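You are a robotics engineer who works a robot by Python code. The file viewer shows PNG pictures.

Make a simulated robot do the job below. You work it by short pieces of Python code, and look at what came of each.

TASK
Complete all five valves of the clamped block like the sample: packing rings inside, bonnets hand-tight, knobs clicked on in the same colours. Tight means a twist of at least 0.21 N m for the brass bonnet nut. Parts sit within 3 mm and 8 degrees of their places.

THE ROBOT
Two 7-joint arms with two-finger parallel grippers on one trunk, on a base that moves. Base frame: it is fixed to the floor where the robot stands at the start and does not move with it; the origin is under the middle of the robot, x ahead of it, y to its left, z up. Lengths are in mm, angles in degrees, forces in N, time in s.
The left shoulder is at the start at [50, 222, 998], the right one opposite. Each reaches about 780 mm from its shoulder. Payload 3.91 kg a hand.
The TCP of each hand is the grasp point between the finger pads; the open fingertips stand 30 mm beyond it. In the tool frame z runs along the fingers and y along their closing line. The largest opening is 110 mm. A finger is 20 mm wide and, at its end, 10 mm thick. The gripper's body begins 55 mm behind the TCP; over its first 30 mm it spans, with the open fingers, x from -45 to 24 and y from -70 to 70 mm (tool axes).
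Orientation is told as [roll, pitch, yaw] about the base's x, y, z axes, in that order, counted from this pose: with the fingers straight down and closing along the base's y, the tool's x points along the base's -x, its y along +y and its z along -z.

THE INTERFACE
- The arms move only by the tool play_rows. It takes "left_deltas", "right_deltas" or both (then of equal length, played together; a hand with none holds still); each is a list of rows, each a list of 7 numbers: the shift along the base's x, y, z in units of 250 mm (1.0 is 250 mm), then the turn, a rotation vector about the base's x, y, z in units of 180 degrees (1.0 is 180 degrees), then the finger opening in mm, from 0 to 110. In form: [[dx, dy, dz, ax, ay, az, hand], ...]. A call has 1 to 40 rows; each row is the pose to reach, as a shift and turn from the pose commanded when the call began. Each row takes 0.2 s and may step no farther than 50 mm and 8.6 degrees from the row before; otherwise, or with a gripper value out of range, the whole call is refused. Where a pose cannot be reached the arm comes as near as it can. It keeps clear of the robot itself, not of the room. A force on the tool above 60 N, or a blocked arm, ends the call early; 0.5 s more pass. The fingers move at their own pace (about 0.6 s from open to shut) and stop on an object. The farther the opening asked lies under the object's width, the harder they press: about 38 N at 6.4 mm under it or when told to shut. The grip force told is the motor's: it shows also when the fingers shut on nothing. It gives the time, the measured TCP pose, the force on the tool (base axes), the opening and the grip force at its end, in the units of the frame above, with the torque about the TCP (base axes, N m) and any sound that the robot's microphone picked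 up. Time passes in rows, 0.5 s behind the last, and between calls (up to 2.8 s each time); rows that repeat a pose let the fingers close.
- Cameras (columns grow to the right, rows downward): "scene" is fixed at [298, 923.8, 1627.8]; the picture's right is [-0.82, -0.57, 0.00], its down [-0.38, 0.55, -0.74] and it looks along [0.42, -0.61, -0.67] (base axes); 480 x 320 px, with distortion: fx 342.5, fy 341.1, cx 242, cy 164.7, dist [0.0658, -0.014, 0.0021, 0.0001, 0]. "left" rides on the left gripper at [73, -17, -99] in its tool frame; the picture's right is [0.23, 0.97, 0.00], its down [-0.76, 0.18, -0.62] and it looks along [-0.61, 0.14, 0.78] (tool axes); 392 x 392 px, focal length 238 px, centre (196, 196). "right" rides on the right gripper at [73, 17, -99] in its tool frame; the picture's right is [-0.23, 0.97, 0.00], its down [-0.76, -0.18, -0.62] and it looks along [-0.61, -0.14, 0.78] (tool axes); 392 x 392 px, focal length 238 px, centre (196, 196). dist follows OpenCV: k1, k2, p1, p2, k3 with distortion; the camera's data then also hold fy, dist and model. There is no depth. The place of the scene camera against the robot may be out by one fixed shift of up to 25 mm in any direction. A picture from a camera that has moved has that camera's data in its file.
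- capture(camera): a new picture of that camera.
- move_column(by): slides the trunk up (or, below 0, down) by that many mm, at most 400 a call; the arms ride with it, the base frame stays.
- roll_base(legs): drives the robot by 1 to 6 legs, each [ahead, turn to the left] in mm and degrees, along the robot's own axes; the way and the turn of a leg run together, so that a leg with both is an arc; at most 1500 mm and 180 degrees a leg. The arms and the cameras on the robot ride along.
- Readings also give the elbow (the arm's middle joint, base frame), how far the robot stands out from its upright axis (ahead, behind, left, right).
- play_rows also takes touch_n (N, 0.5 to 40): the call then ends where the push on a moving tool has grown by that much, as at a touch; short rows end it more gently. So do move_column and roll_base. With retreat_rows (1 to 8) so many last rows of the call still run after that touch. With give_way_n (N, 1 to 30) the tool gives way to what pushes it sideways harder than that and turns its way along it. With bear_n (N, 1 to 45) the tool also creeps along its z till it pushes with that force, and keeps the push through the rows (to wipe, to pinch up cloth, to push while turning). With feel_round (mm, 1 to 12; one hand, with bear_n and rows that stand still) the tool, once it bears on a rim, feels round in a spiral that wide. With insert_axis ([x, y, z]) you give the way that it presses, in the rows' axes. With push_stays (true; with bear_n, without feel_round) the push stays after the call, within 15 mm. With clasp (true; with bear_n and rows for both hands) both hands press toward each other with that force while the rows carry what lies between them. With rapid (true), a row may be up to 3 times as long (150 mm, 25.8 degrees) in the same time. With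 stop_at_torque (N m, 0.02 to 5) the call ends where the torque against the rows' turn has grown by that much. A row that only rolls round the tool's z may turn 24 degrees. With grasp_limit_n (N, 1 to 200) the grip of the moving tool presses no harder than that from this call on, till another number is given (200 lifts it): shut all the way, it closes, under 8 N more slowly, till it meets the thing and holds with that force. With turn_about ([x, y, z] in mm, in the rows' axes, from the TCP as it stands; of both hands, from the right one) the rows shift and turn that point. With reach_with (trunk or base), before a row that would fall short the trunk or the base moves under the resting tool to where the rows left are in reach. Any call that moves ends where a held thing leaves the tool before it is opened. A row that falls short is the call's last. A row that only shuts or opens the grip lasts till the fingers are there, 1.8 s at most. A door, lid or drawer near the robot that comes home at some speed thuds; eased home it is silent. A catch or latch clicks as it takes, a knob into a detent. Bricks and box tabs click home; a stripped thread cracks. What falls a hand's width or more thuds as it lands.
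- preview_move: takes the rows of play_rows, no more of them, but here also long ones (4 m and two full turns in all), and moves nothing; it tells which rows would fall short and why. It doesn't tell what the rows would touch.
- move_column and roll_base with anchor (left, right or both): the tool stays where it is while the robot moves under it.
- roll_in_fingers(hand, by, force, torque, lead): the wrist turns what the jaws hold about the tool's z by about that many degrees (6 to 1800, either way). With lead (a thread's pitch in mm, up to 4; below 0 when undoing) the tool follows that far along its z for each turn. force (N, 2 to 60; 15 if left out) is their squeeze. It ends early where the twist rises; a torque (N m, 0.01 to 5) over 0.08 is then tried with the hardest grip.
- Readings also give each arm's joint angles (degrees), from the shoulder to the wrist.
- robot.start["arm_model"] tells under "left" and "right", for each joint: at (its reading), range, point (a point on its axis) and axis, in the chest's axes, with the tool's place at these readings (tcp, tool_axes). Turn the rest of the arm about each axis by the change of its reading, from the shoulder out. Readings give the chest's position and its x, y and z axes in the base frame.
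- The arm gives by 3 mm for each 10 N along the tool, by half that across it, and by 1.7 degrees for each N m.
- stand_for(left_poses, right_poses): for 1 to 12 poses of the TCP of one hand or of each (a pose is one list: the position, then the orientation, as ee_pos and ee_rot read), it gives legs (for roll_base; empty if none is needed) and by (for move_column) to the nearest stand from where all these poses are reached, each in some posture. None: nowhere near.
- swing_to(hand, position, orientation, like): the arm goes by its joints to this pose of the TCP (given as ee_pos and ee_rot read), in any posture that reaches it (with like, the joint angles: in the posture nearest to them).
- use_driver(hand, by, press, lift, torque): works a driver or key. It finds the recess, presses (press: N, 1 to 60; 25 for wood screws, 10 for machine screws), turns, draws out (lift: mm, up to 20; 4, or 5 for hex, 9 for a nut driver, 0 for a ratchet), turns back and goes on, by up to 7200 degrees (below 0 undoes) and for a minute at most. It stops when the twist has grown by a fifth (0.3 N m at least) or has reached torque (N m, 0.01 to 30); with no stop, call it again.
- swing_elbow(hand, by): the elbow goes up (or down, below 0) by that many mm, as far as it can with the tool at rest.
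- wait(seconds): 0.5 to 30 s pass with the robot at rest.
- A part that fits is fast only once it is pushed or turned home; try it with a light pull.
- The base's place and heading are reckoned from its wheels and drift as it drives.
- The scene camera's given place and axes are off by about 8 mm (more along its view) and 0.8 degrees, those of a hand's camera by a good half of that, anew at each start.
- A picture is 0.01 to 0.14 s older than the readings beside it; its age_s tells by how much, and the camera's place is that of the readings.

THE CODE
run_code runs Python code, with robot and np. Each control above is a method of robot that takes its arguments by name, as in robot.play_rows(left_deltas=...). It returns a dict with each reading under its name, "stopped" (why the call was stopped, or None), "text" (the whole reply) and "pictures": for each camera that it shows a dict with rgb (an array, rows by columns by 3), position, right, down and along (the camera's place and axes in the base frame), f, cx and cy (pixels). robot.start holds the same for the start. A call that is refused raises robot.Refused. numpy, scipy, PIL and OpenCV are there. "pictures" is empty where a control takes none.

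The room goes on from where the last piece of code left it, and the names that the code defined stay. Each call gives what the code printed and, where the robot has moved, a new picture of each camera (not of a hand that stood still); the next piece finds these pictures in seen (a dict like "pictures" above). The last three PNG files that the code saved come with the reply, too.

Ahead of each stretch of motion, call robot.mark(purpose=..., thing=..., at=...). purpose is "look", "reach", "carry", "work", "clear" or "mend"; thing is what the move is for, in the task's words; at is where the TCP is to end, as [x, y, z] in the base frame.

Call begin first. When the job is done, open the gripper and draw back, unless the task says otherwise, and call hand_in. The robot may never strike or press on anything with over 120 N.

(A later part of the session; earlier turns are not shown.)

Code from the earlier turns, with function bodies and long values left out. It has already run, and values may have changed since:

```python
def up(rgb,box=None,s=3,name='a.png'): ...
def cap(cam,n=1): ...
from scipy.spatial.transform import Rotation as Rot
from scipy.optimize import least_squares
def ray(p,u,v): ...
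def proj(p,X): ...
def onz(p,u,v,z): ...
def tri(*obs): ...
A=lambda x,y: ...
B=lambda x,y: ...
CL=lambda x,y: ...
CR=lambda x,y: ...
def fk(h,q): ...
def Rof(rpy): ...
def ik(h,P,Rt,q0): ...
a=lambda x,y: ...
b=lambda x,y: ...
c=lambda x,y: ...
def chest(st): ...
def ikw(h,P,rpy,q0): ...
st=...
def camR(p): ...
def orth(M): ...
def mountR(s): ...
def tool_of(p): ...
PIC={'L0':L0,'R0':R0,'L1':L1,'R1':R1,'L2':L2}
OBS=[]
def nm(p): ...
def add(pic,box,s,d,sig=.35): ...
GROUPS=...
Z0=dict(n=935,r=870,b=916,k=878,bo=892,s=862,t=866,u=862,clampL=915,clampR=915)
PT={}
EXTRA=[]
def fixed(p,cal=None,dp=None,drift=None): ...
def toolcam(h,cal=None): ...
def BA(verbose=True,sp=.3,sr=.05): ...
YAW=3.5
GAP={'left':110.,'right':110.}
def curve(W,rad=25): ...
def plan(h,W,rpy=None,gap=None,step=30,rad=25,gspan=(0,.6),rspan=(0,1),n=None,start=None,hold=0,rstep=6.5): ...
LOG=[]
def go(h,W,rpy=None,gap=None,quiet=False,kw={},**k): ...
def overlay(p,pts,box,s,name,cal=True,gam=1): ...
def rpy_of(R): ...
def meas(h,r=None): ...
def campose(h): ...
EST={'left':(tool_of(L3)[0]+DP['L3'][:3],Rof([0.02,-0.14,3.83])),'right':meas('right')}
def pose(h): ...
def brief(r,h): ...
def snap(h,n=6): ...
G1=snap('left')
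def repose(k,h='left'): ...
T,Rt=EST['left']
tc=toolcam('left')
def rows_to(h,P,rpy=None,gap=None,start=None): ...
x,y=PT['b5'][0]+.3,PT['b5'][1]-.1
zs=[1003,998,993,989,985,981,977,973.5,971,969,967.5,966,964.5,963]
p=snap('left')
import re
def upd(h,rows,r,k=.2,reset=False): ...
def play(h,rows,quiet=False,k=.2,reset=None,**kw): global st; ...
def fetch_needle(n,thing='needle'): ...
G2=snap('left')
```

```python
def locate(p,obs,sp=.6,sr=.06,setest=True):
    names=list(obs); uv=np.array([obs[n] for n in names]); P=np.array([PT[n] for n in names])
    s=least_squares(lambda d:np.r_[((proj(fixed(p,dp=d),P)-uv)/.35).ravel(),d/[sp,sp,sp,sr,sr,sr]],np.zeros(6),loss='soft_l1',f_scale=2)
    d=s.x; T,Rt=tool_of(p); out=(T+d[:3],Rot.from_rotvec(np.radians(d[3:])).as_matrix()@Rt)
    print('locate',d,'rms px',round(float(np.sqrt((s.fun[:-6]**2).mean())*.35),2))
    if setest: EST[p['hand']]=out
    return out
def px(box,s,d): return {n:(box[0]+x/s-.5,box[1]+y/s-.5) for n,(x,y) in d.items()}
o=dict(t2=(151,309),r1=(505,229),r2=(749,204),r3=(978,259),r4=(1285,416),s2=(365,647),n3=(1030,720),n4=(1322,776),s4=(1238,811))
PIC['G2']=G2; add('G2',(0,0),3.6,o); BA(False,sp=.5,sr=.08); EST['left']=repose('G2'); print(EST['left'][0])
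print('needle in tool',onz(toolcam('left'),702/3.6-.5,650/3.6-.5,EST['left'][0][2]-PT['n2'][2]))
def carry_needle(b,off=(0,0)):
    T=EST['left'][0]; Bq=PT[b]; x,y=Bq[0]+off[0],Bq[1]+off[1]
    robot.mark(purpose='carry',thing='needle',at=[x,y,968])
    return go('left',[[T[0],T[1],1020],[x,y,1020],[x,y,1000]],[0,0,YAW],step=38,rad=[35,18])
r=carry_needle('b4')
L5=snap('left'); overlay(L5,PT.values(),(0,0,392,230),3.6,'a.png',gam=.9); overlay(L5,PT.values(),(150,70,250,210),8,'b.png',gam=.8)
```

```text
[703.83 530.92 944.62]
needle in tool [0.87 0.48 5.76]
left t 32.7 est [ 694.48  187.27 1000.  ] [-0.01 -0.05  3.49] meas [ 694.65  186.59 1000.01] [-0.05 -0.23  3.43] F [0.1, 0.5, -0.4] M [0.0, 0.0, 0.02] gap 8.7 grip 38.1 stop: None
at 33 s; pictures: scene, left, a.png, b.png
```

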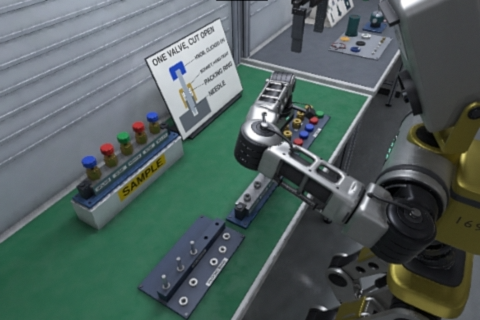

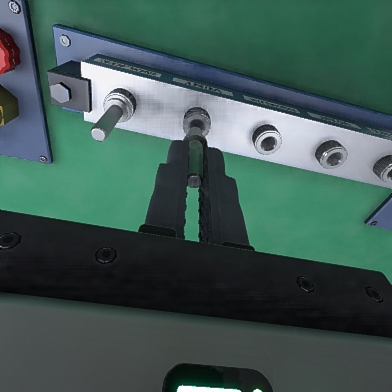

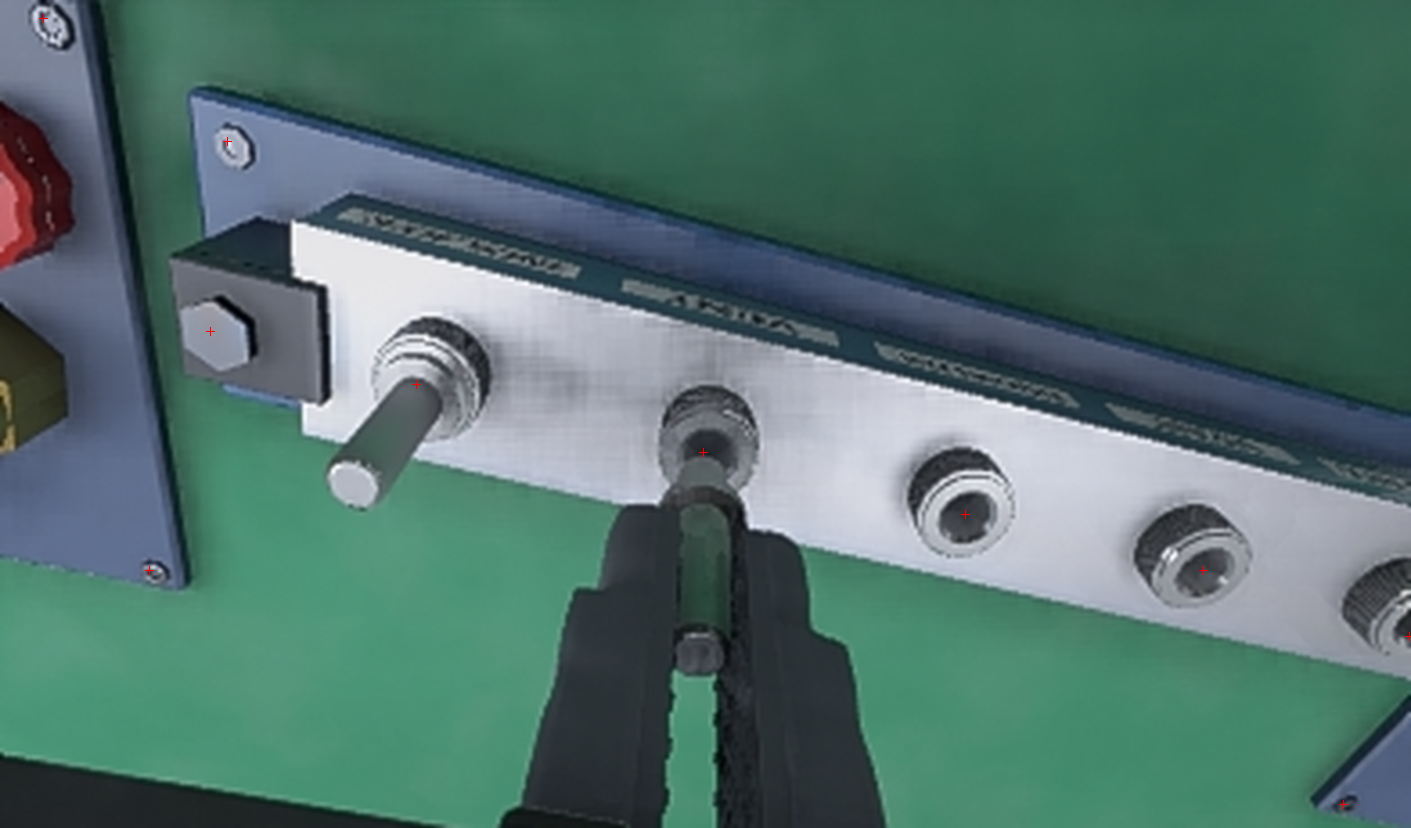

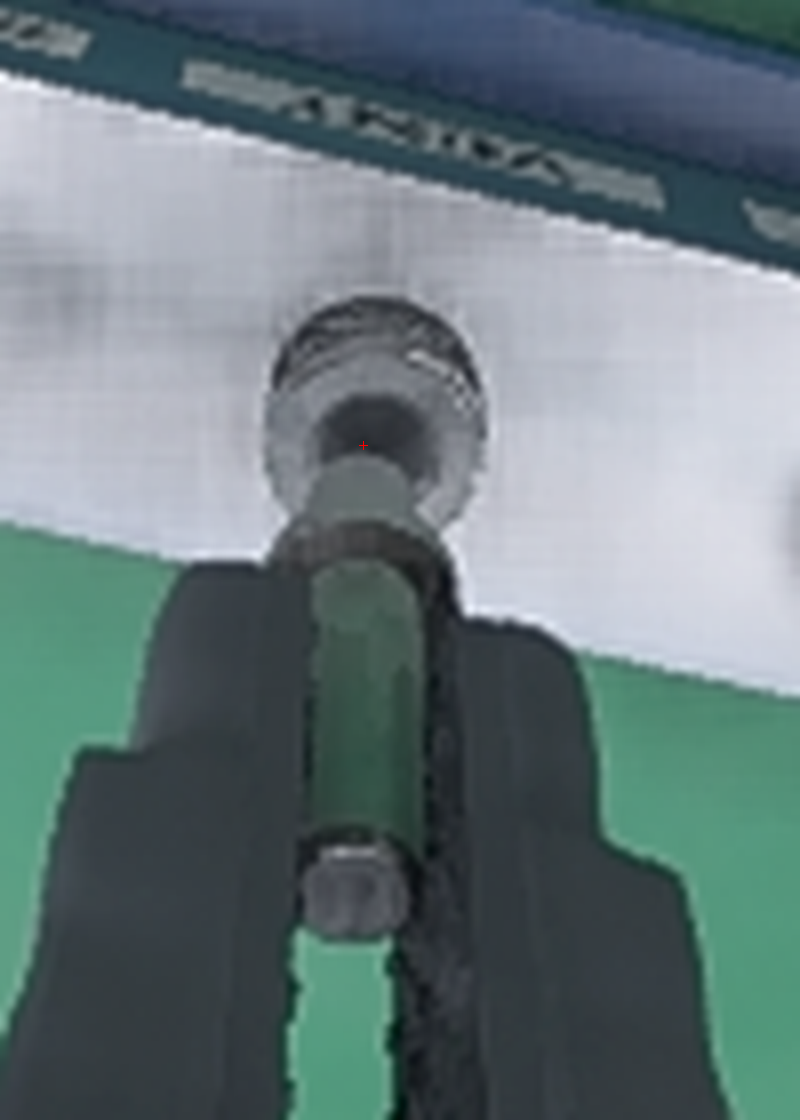

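```python
PIC['L5']=L5
add('L5',(0,0),3.6,dict(u1=(52,24),t3=(234,146),clampR=(214,334),u3=(155,573),b3=(968,517),b2=(1203,570),t2=(1347,804),m5=(353,485)))
add('L5',(150,70),8,dict(b4=(376,455)),.5)
Z0['m']=962.5; EXTRA.append(lambda P:(P('m5')[2]-P('b5')[2]-42.7)/.7)
BA(['b','m'],sp=.6,sr=.08); EST['left']=repose('L5'); print(EST['left'][0])
def seat_needle(b,off=(.5,0)):
    x,y=PT[b][0]+off[0],PT[b][1]+off[1]
    zs=[996,992,988,984,980,976,973,970.5,968.5,967,965.5,964]
    return play('left',rows_to('left',[[x,y,z] for z in zs],[0,0,YAW]),touch_n=4)
r=seat_needle('b4',(.7,0))
if abs(EST['left'][0][2]-968)<2.5:
    r=fetch_needle('n3'); G3=snap('left'); overlay(G3,PT.values(),(0,0,392,230),3.6,'a.png',gam=.8)
    if 7<r['left_finger_gap']<10:
        r=carry_needle('b3'); L6=snap('left'); overlay(L6,PT.values(),(0,0,392,230),3.6,'b.png',gam=.9); overlay(L6,PT.values(),(150,70,250,210),8,'c.png',gam=.8)
```

```text
cost 391.4 n 243 cal {'left': array([-2.27,  1.55,  2.11,  0.1 , -0.41, -0.57]), 'right': array([ 0.24, -0.53,  0.39,  0.03,  0.14, -0.09])} sd [0.37 0.34 0.44 0.09 0.11 0.1  0.4  0.38 0.44 0.1  0.11 0.1 ] drift [ 5.14  1.25 -0.03]
G1 dp [ 0.5   0.24 -0.51  0.01 -0.01 -0.02] rms 0.48 []
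G2 dp [ 0.21 -0.23  0.25  0.03 -0.03 -0.01] rms 0.38 []
L0 dp [-0.09 -0.19  0.25 -0.03 -0.01 -0.02] rms 0.59 []
L1 dp [-0.14 -0.58  0.25 -0.08  0.02 -0.  ] rms 0.54 []
L2 dp [-0.25 -0.25 -0.69 -0.03 -0.01 -0.02] rms 0.44 []
L3 dp [ 0.37  1.14 -0.18  0.04 -0.02 -0.02] rms 0.28 []
L4 dp [-0.08  0.73 -0.17  0.01 -0.01  0.05] rms 0.4 []
L5 dp [-0.53 -0.66  0.45  0.04  0.07  0.08] rms 32.59 [('b2', [-0.4, 3.4]), ('t2', [40.1, -132.3])]
R0 dp [ 0.11  0.2  -0.03  0.04 -0.    0.01] rms 0.58 []
R1 dp [-0.08 -0.14  0.28 -0.04  0.01 -0.01] rms 0.55 []
fing [ 0.23 -0.73 -0.06  0.73  0.22 -0.47 -0.4   0.81 -0.2  -0.52  0.63  0.46 -0.08 -0.36 -0.29  0.37]
b1 [683.81 367.8  920.05] [0.46 0.44 0.66]
b2 [687.28 307.89 920.05] [0.45 0.4  0.66]
b3 [690.79 247.97 920.05] [0.48 0.41 0.66]
b4 [694.32 187.99 920.05] [0.53 0.45 0.66]
b5 [697.84 127.99 920.05] [0.61 0.52 0.67]
m5 [699.97 127.94 962.75] [0.75 0.6  0.97]
[ 693.96  186.62 1000.45]
left t 35.4 est [695.11 188.12 968.49] [-0.06  0.    3.49] meas [695.47 188.61 968.49] [-0.3   0.01  3.47] F [-0.1, -1.6, 0.7] M [-0.05, 0.01, 0.0] gap 8.7 grip 37.9 stop: stopped in row 11 (left hand): the force on the tool changed by as much as was asked; the commanded pose now lies on the row's line, as far along as the tool got
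   ! off by [-1.36  2.59  0.31]
left t 40.3 est [700.03 584.31 944.06] [-0.01  0.02  3.47] meas [698.94 586.38 944.31] [-0.06  0.08  3.36] F [0.2, -3.0, 0.4] M [-0.12, -0.01, -0.01] gap 9.1 grip 38.3 stop: None
left t 43.7 est [ 690.91  248.15 1000.16] [0.01 0.02 3.49] meas [ 691.41  248.89 1000.8 ] [0.03 0.09 3.43] F [0.9, 0.4, -0.6] M [0.01, 0.02, 0.03] gap 9.1 grip 37.6 stop: None
at 44 s; pictures: scene, left, a.png, b.png, c.png
```

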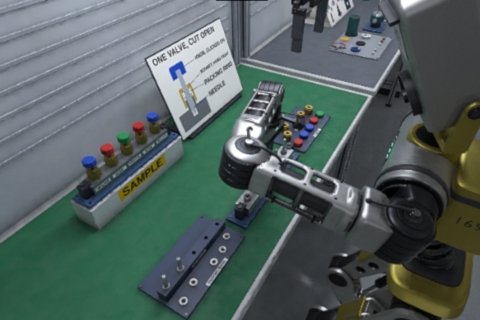

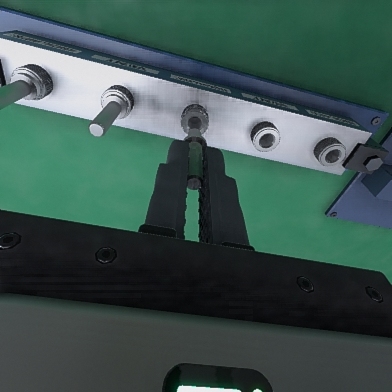

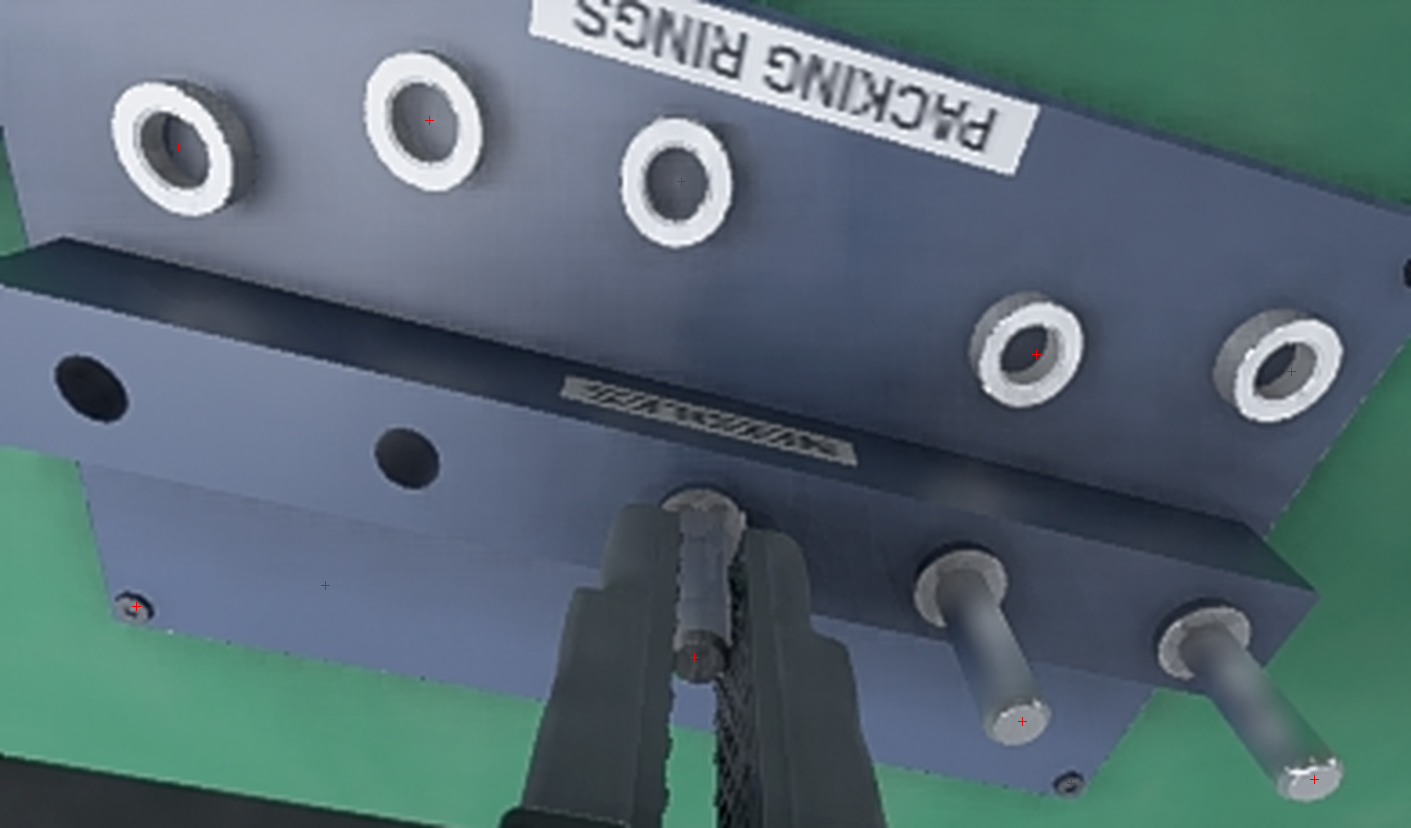

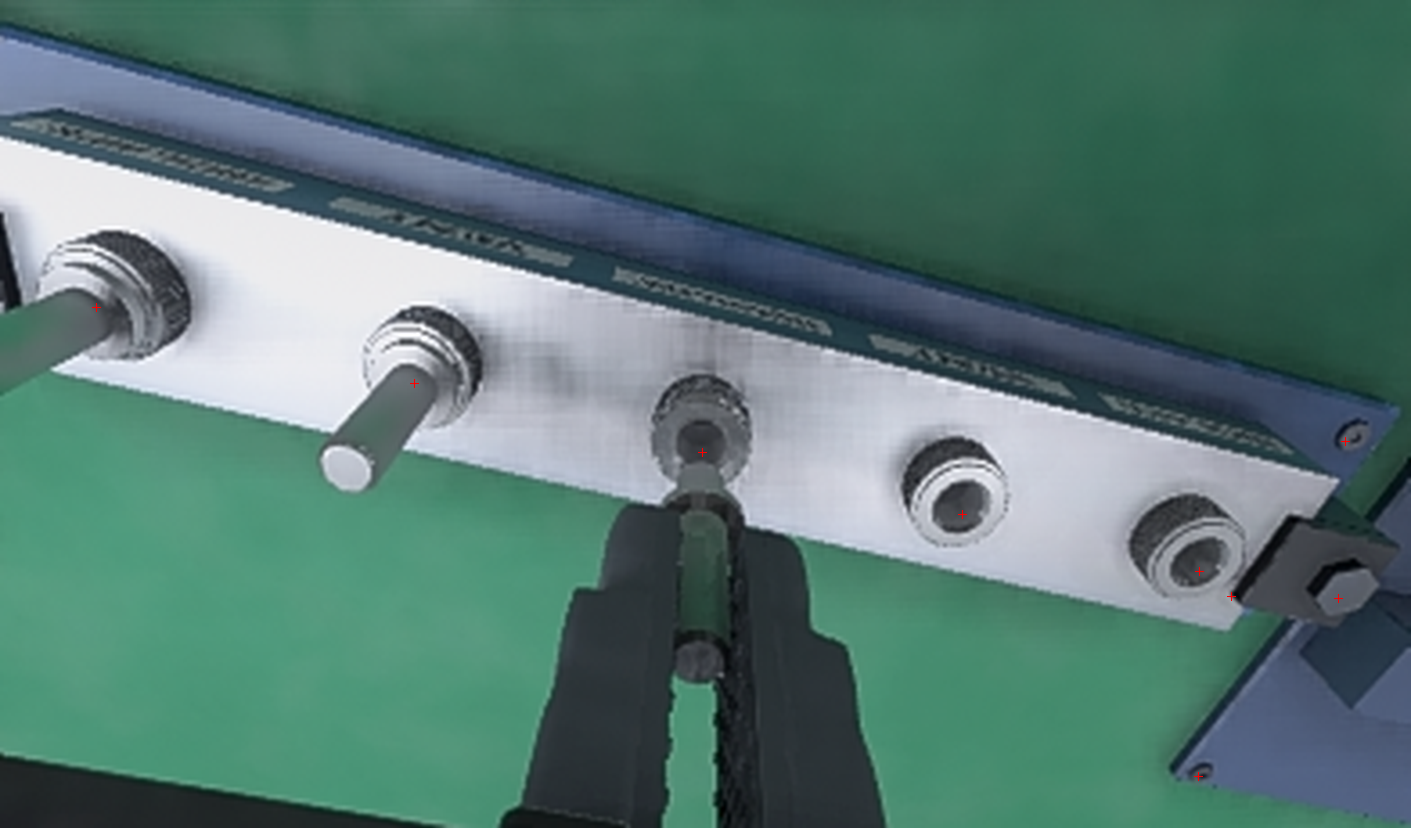

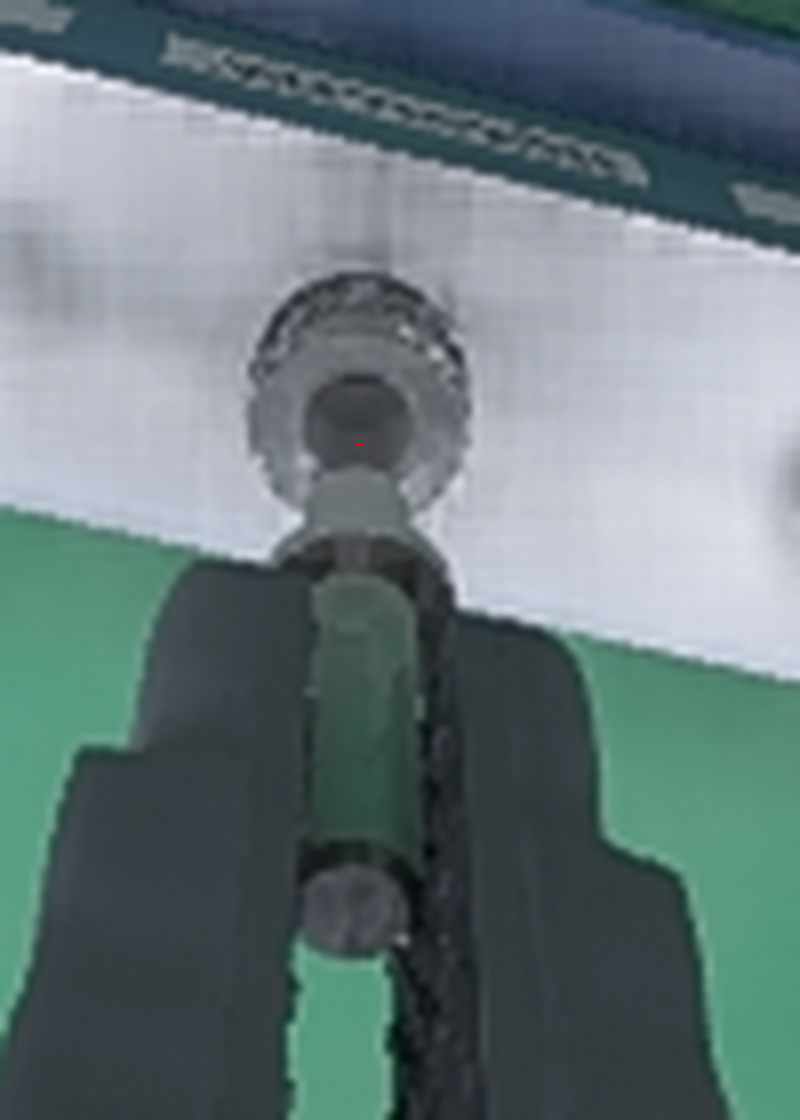

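```python
OBS[:]=[(o[0],'s2',*o[2:]) if (o[0]=='L5' and o[1]=='t2') else o for o in OBS]
PIC['G3']=G3; PIC['L6']=L6
add('G3',(0,0),3.6,dict(r1=(173,148),r2=(423,122),r3=(677,182),r4=(1030,354),r5=(1287,368),s2=(134,607),s4=(1068,784),n4=(1018,722),n5=(1311,779)))
add('L6',(0,0),3.6,dict(b2=(961,506),b1=(1199,562),t1=(1353,435),s2=(1201,772),m4=(348,468)))
add('L6',(150,70),8,dict(b3=(359,427)),.5)
GROUPS.append(['m1','m2','m3','m4','m5'])
BA(['b','m','n','r'],sp=.8,sr=.1)
for k in ('G1','L4','G2','L5','G3','L6'): print(k,repose(k)[0],rpy_of(repose(k)[1]))
EST['left']=repose('L6'); tc=toolcam('left')
print('needle top in tool',onz(tc,150+355/8-.5,70+908/8-.5,repose('G3')[0][2]-PT['n3'][2]))
```

```text
cost 45.9 n 272 cal {'left': array([-2.15,  1.96,  2.05,  0.14, -0.42, -0.35]), 'right': array([ 0.11, -0.38,  0.37,  0.04,  0.18, -0.01])} sd [0.39 0.33 0.45 0.09 0.12 0.1  0.42 0.41 0.46 0.12 0.12 0.11] drift [ 5.11  2.06 -0.02]
G1 dp [ 0.32  0.11 -0.43  0.02  0.   -0.01] rms 0.47 []
G2 dp [ 0.12 -0.5   0.47  0.03 -0.04 -0.02] rms 0.41 []
G3 dp [-0.19  0.38  0.06  0.02  0.01 -0.05] rms 0.44 []
L0 dp [-0.22 -0.08  0.29 -0.02 -0.   -0.02] rms 0.58 []
L1 dp [ 0.06 -0.64 -0.01 -0.07  0.01  0.04] rms 0.46 []
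L2 dp [-0.45 -0.27 -0.72 -0.03  0.01  0.02] rms 0.47 []
L3 dp [ 0.22  1.04 -0.18  0.06  0.01  0.01] rms 0.28 []
L4 dp [-0.32  0.64 -0.61 -0.02 -0.01  0.05] rms 0.49 []
L5 dp [-0.55 -0.86  0.07 -0.02  0.02 -0.04] rms 0.53 []
L6 dp [ 0.99  0.2   0.56  0.02 -0.01  0.01] rms 0.25 []
R0 dp [ 0.25  0.1  -0.08  0.03 -0.   -0.01] rms 0.54 []
R1 dp [-0.13 -0.05  0.56 -0.03  0.02 -0.01] rms 0.4 []
fing [ 0.13 -0.44 -0.02  0.97  0.21 -0.76 -0.32  0.57 -0.2  -0.42  0.66  0.56 -0.1  -0.47 -0.26  0.29]
b1 [683.58 367.4  919.5 ] [0.47 0.42 0.65]
b2 [687.2  307.57 919.5 ] [0.47 0.4  0.65]
b3 [690.82 247.74 919.51] [0.51 0.41 0.65]
b4 [694.39 187.86 919.51] [0.58 0.46 0.65]
b5 [697.92 127.93 919.5 ] [0.67 0.55 0.66]
m4 [695.3  188.49 962.2 ] [0.78 0.67 0.97]
m5 [699.81 127.61 962.2 ] [0.8  0.64 0.96]
n1 [706.7  479.96 939.23] [0.51 0.42 0.68]
n2 [703.65 531.83 939.25] [0.51 0.44 0.67]
n3 [700.31 583.53 939.24] [0.53 0.5  0.67]
n4 [696.99 635.29 939.22] [0.58 0.57 0.67]
n5 [693.8  686.94 939.23] [0.65 0.7  0.68]
r1 [671.74 485.84 874.35] [0.5  0.42 0.75]
r2 [655.98 524.82 874.35] [0.51 0.43 0.75]
r3 [652.22 565.95 874.32] [0.53 0.47 0.76]
r4 [659.47 636.86 874.35] [0.61 0.58 0.76]
r5 [647.74 684.46 874.34] [0.67 0.69 0.76]
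G1 [707.24 480.24 943.54] [ 0.   -0.03  3.49]
L4 [ 697.4   129.03 1007.57] [-0.04 -0.05  3.54]
G2 [703.83 530.94 944.65] [ 0.02 -0.09  3.47]
L5 [ 693.94  186.42 1000.07] [-0.03 -0.03  3.44]
G3 [699.84 584.69 944.12] [0.01 0.02 3.43]
L6 [ 691.9   248.35 1000.72] [0.03 0.01 3.5 ]
needle top in tool [-0.51  0.45  4.88]
at 44 s; pictures: none, as the robot has not moved
```

```python
r=seat_needle('b3',(-.4,0))
if abs(EST['left'][0][2]-968)<2.5:
    r=fetch_needle('n4'); G4=snap('left'); overlay(G4,PT.values(),(0,0,392,230),3.6,'a.png',gam=.8)
    if 7<r['left_finger_gap']<10:
        r=carry_needle('b2'); L7=snap('left'); overlay(L7,PT.values(),(0,0,392,230),3.6,'b.png',gam=.9); overlay(L7,PT.values(),(150,70,250,210),8,'c.png',gam=.8)
```

```text
left t 46.6 est [690.24 247.84 967.86] [0.01 0.01 3.48] meas [689.56 248.26 967.86] [0.05 0.04 3.38] F [0.6, -0.6, -0.5] M [-0.04, -0.01, -0.02] gap 9.1 grip 37.7 stop: stopped in row 12 (left hand): the force on the tool changed by as much as was asked; the commanded pose now lies on the row's line, as far along as the tool got
left t 51.6 est [696.82 635.45 943.59] [0.02 0.02 3.47] meas [696.11 636.12 941.97] [0.08 0.12 3.33] F [-0.1, -1.4, 0.1] M [-0.05, 0.0, 0.01] gap 8.8 grip 38.1 stop: None
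left t 54.9 est [ 687.09  307.24 1000.15] [0.03 0.04 3.49] meas [ 686.62  305.9  1000.76] [0.15 0.21 3.44] F [-0.6, -0.1, -0.4] M [0.0, -0.01, -0.03] gap 8.8 grip 37.7 stop: None
at 55 s; pictures: scene, left, a.png, b.png, c.png
```

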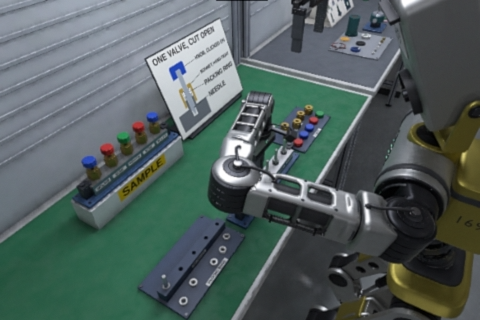

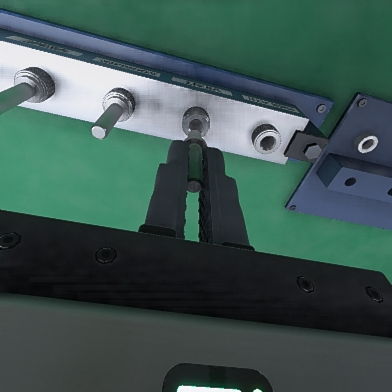

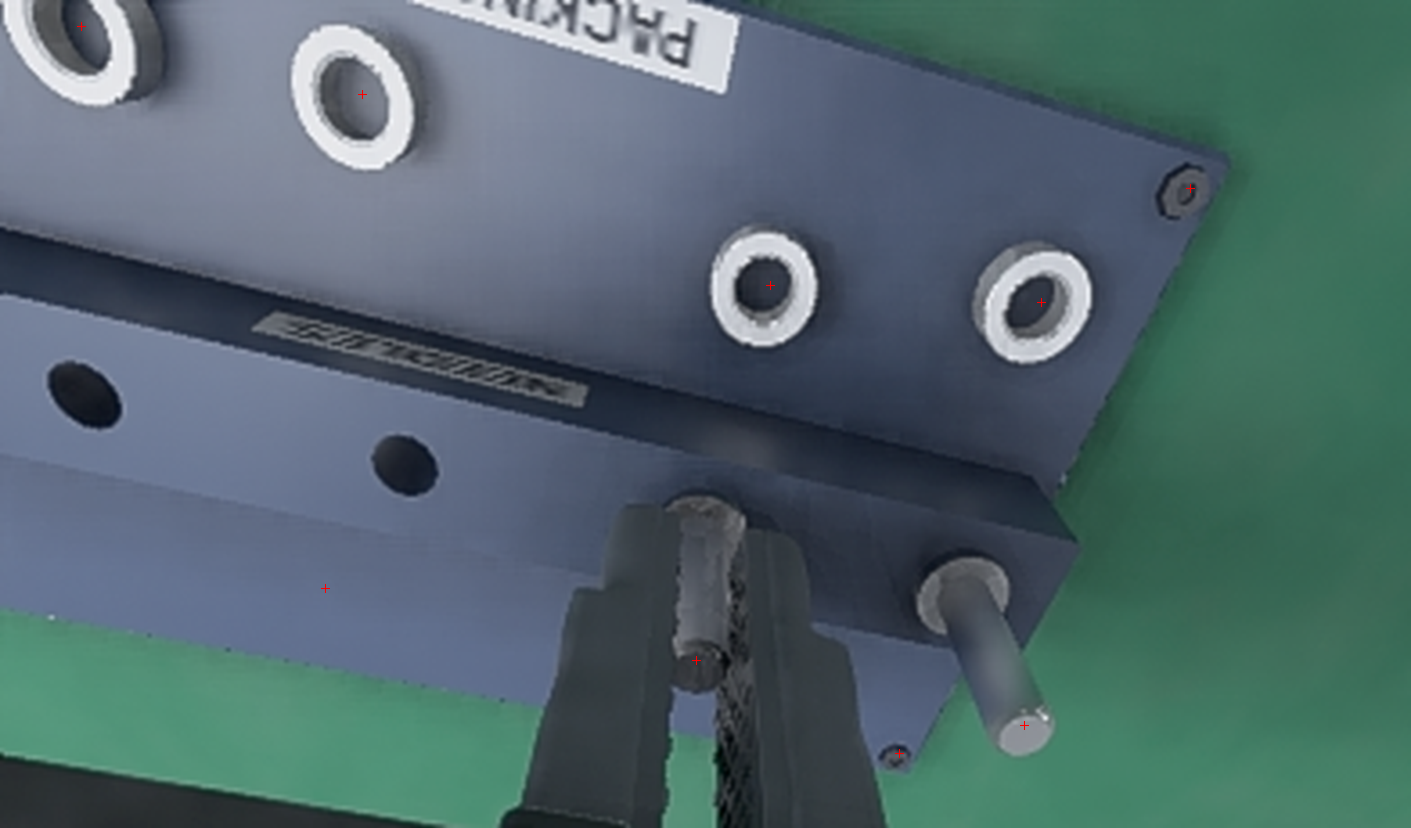

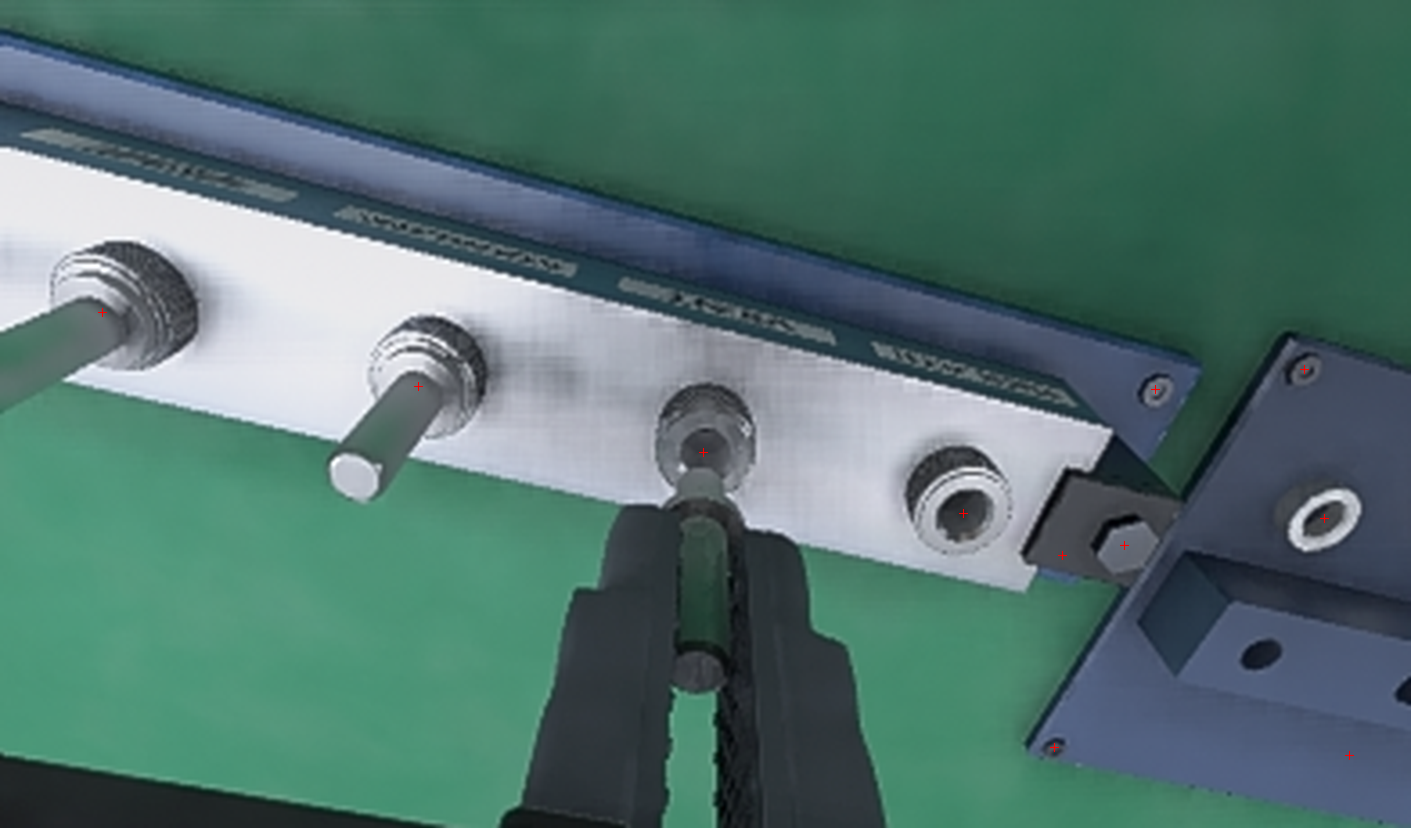

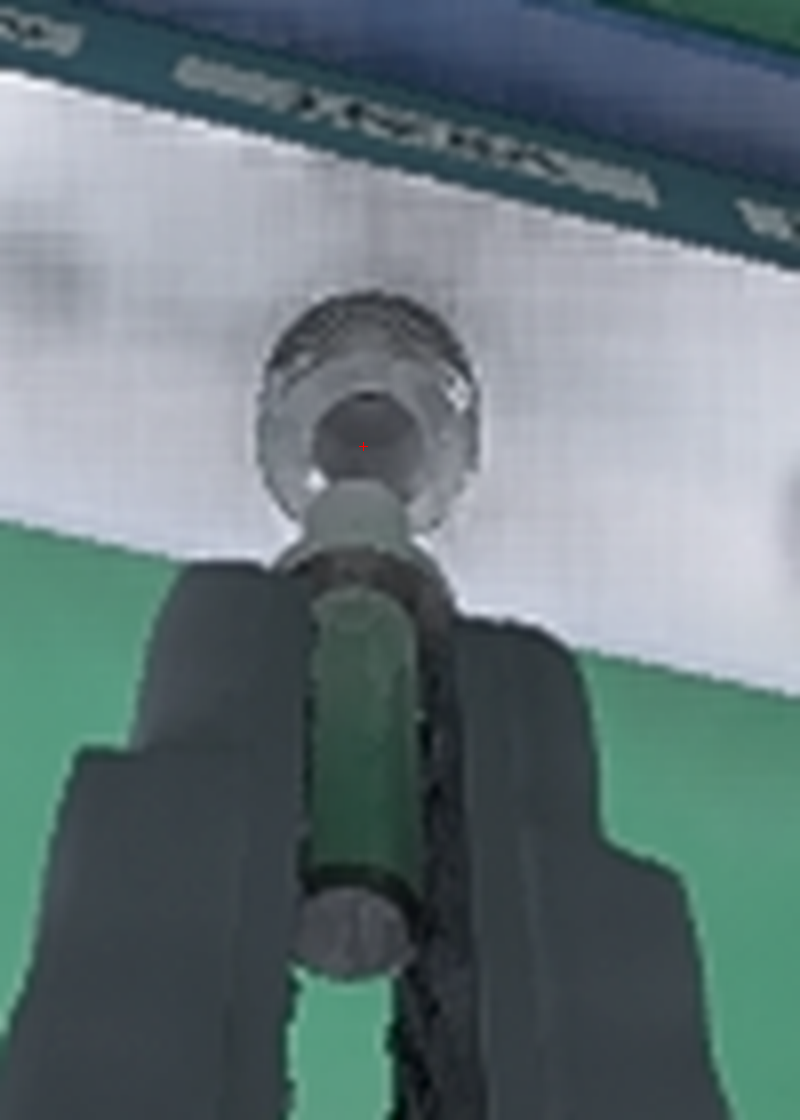

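```python
PIC['G4']=G4; PIC['L7']=L7
add('G4',(0,0),3.6,dict(r3=(353,97),r4=(764,289),r5=(1037,306),s3=(1186,192),s4=(895,757),n5=(1025,732)))
add('L7',(0,0),3.6,dict(b1=(965,515),t1=(1156,390),s1=(1303,369),s2=(1054,747),r1=(1325,519),clampL=(1127,545),m3=(355,477)))
add('L7',(150,70),8,dict(b2=(367,450)),.5)
BA(['b','m'],sp=.8,sr=.1)
for k in ('G4','L7'): print(k,repose(k)[0],rpy_of(repose(k)[1]))
EST['left']=repose('L7'); tc=toolcam('left'); dz=repose('G4')[0][2]-PT['n4'][2]
top=onz(tc,150+353/8-.5,70+932/8-.5,dz); print('needle top in tool',top)
r=seat_needle('b2',(top[0]-.2,.2))
if abs(EST['left'][0][2]-967.5)<2.5:
    r=fetch_needle('n5'); G5=snap('left'); overlay(G5,PT.values(),(0,0,392,230),3.6,'a.png',gam=.8)
    if 7<r['left_finger_gap']<10:
        r=carry_needle('b1'); L8=snap('left'); overlay(L8,PT.values(),(0,0,392,230),3.6,'b.png',gam=.9); overlay(L8,PT.values(),(150,70,250,210),8,'c.png',gam=.8)
```

```text
cost 52.0 n 298 cal {'left': array([-2.21,  1.87,  2.  ,  0.11, -0.39, -0.35]), 'right': array([ 0.07, -0.4 ,  0.38,  0.03,  0.19, -0.  ])} sd [0.37 0.31 0.44 0.08 0.11 0.09 0.42 0.41 0.46 0.12 0.12 0.11] drift [ 5.53  1.96 -0.01]
G1 dp [ 0.36  0.08 -0.37  0.02 -0.   -0.01] rms 0.53 []
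G2 dp [ 0.17 -0.59  0.59  0.02 -0.05 -0.02] rms 0.4 []
G3 dp [-0.18  0.24  0.33  0.01 -0.01 -0.03] rms 0.46 []
G4 dp [-0.46  0.49 -1.13  0.06  0.04  0.01] rms 0.48 []
L0 dp [-0.19 -0.16  0.35 -0.03 -0.01 -0.02] rms 0.59 []
L1 dp [ 0.25 -0.75  0.02 -0.1  -0.01  0.04] rms 0.47 []
L2 dp [-0.34 -0.35 -0.7  -0.03  0.    0.02] rms 0.54 []
L3 dp [ 0.29  1.   -0.15  0.05  0.01  0.  ] rms 0.26 []
L4 dp [-0.31  0.79 -0.5  -0.02 -0.01  0.05] rms 0.48 []
L5 dp [-0.53 -0.74  0.22 -0.03  0.02 -0.05] rms 0.54 []
L6 dp [ 1.03  0.34  0.64  0.02 -0.01  0.01] rms 0.26 []
L7 dp [-0.12 -0.42  0.13  0.04  0.02 -0.01] rms 0.34 []
R0 dp [ 0.22  0.17 -0.1   0.04 -0.   -0.  ] rms 0.56 []
R1 dp [-0.06 -0.03  0.5  -0.03  0.01 -0.02] rms 0.4 []
fing [ 0.15 -0.4  -0.    1.01  0.2  -0.8  -0.32  0.54 -0.23 -0.4   0.64  0.59 -0.1  -0.49 -0.26  0.28]
b1 [683.55 367.5  919.79] [0.44 0.39 0.62]
b2 [687.17 307.68 919.79] [0.45 0.37 0.62]
b3 [690.76 247.85 919.8 ] [0.49 0.39 0.62]
b4 [694.31 187.97 919.8 ] [0.56 0.45 0.63]
b5 [697.82 128.07 919.79] [0.65 0.54 0.63]
m3 [691.13 248.37 962.49] [0.74 0.62 0.95]
m4 [695.2  188.68 962.49] [0.77 0.65 0.95]
m5 [699.72 127.75 962.49] [0.78 0.62 0.94]
G4 [696.35 635.94 942.46] [0.08 0.06 3.48]
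L7 [ 686.97  306.81 1000.28] [0.07 0.06 3.48]
needle top in tool [-1.21  0.47  3.15]
left t 58.0 est [685.75 307.83 966.69] [-0.   -0.02  3.49] meas [685.75 307.65 966.69] [-0.02 -0.12  3.47] F [0.3, -0.9, 0.7] M [-0.02, -0.02, 0.0] gap 8.8 grip 38.1 stop: stopped in row 12 (left hand): the force on the tool changed by as much as was asked; the commanded pose now lies on the row's line, as far along as the tool got
left t 62.8 est [694.01 687.54 943.73] [-0.   -0.01  3.49] meas [694.2  688.66 942.67] [-0.   -0.06  3.45] F [0.0, -0.1, 0.6] M [-0.02, 0.0, 0.01] gap 8.7 grip 37.7 stop: None
left t 66.2 est [ 683.37  367.51 1000.25] [-0.01 -0.01  3.49] meas [ 682.66  367.54 1001.25] [-0.03 -0.04  3.44] F [0.5, 0.6, -0.7] M [-0.03, 0.02, 0.01] gap 8.7 grip 37.9 stop: None
at 66 s; pictures: scene, left, a.png, b.png, c.png
```

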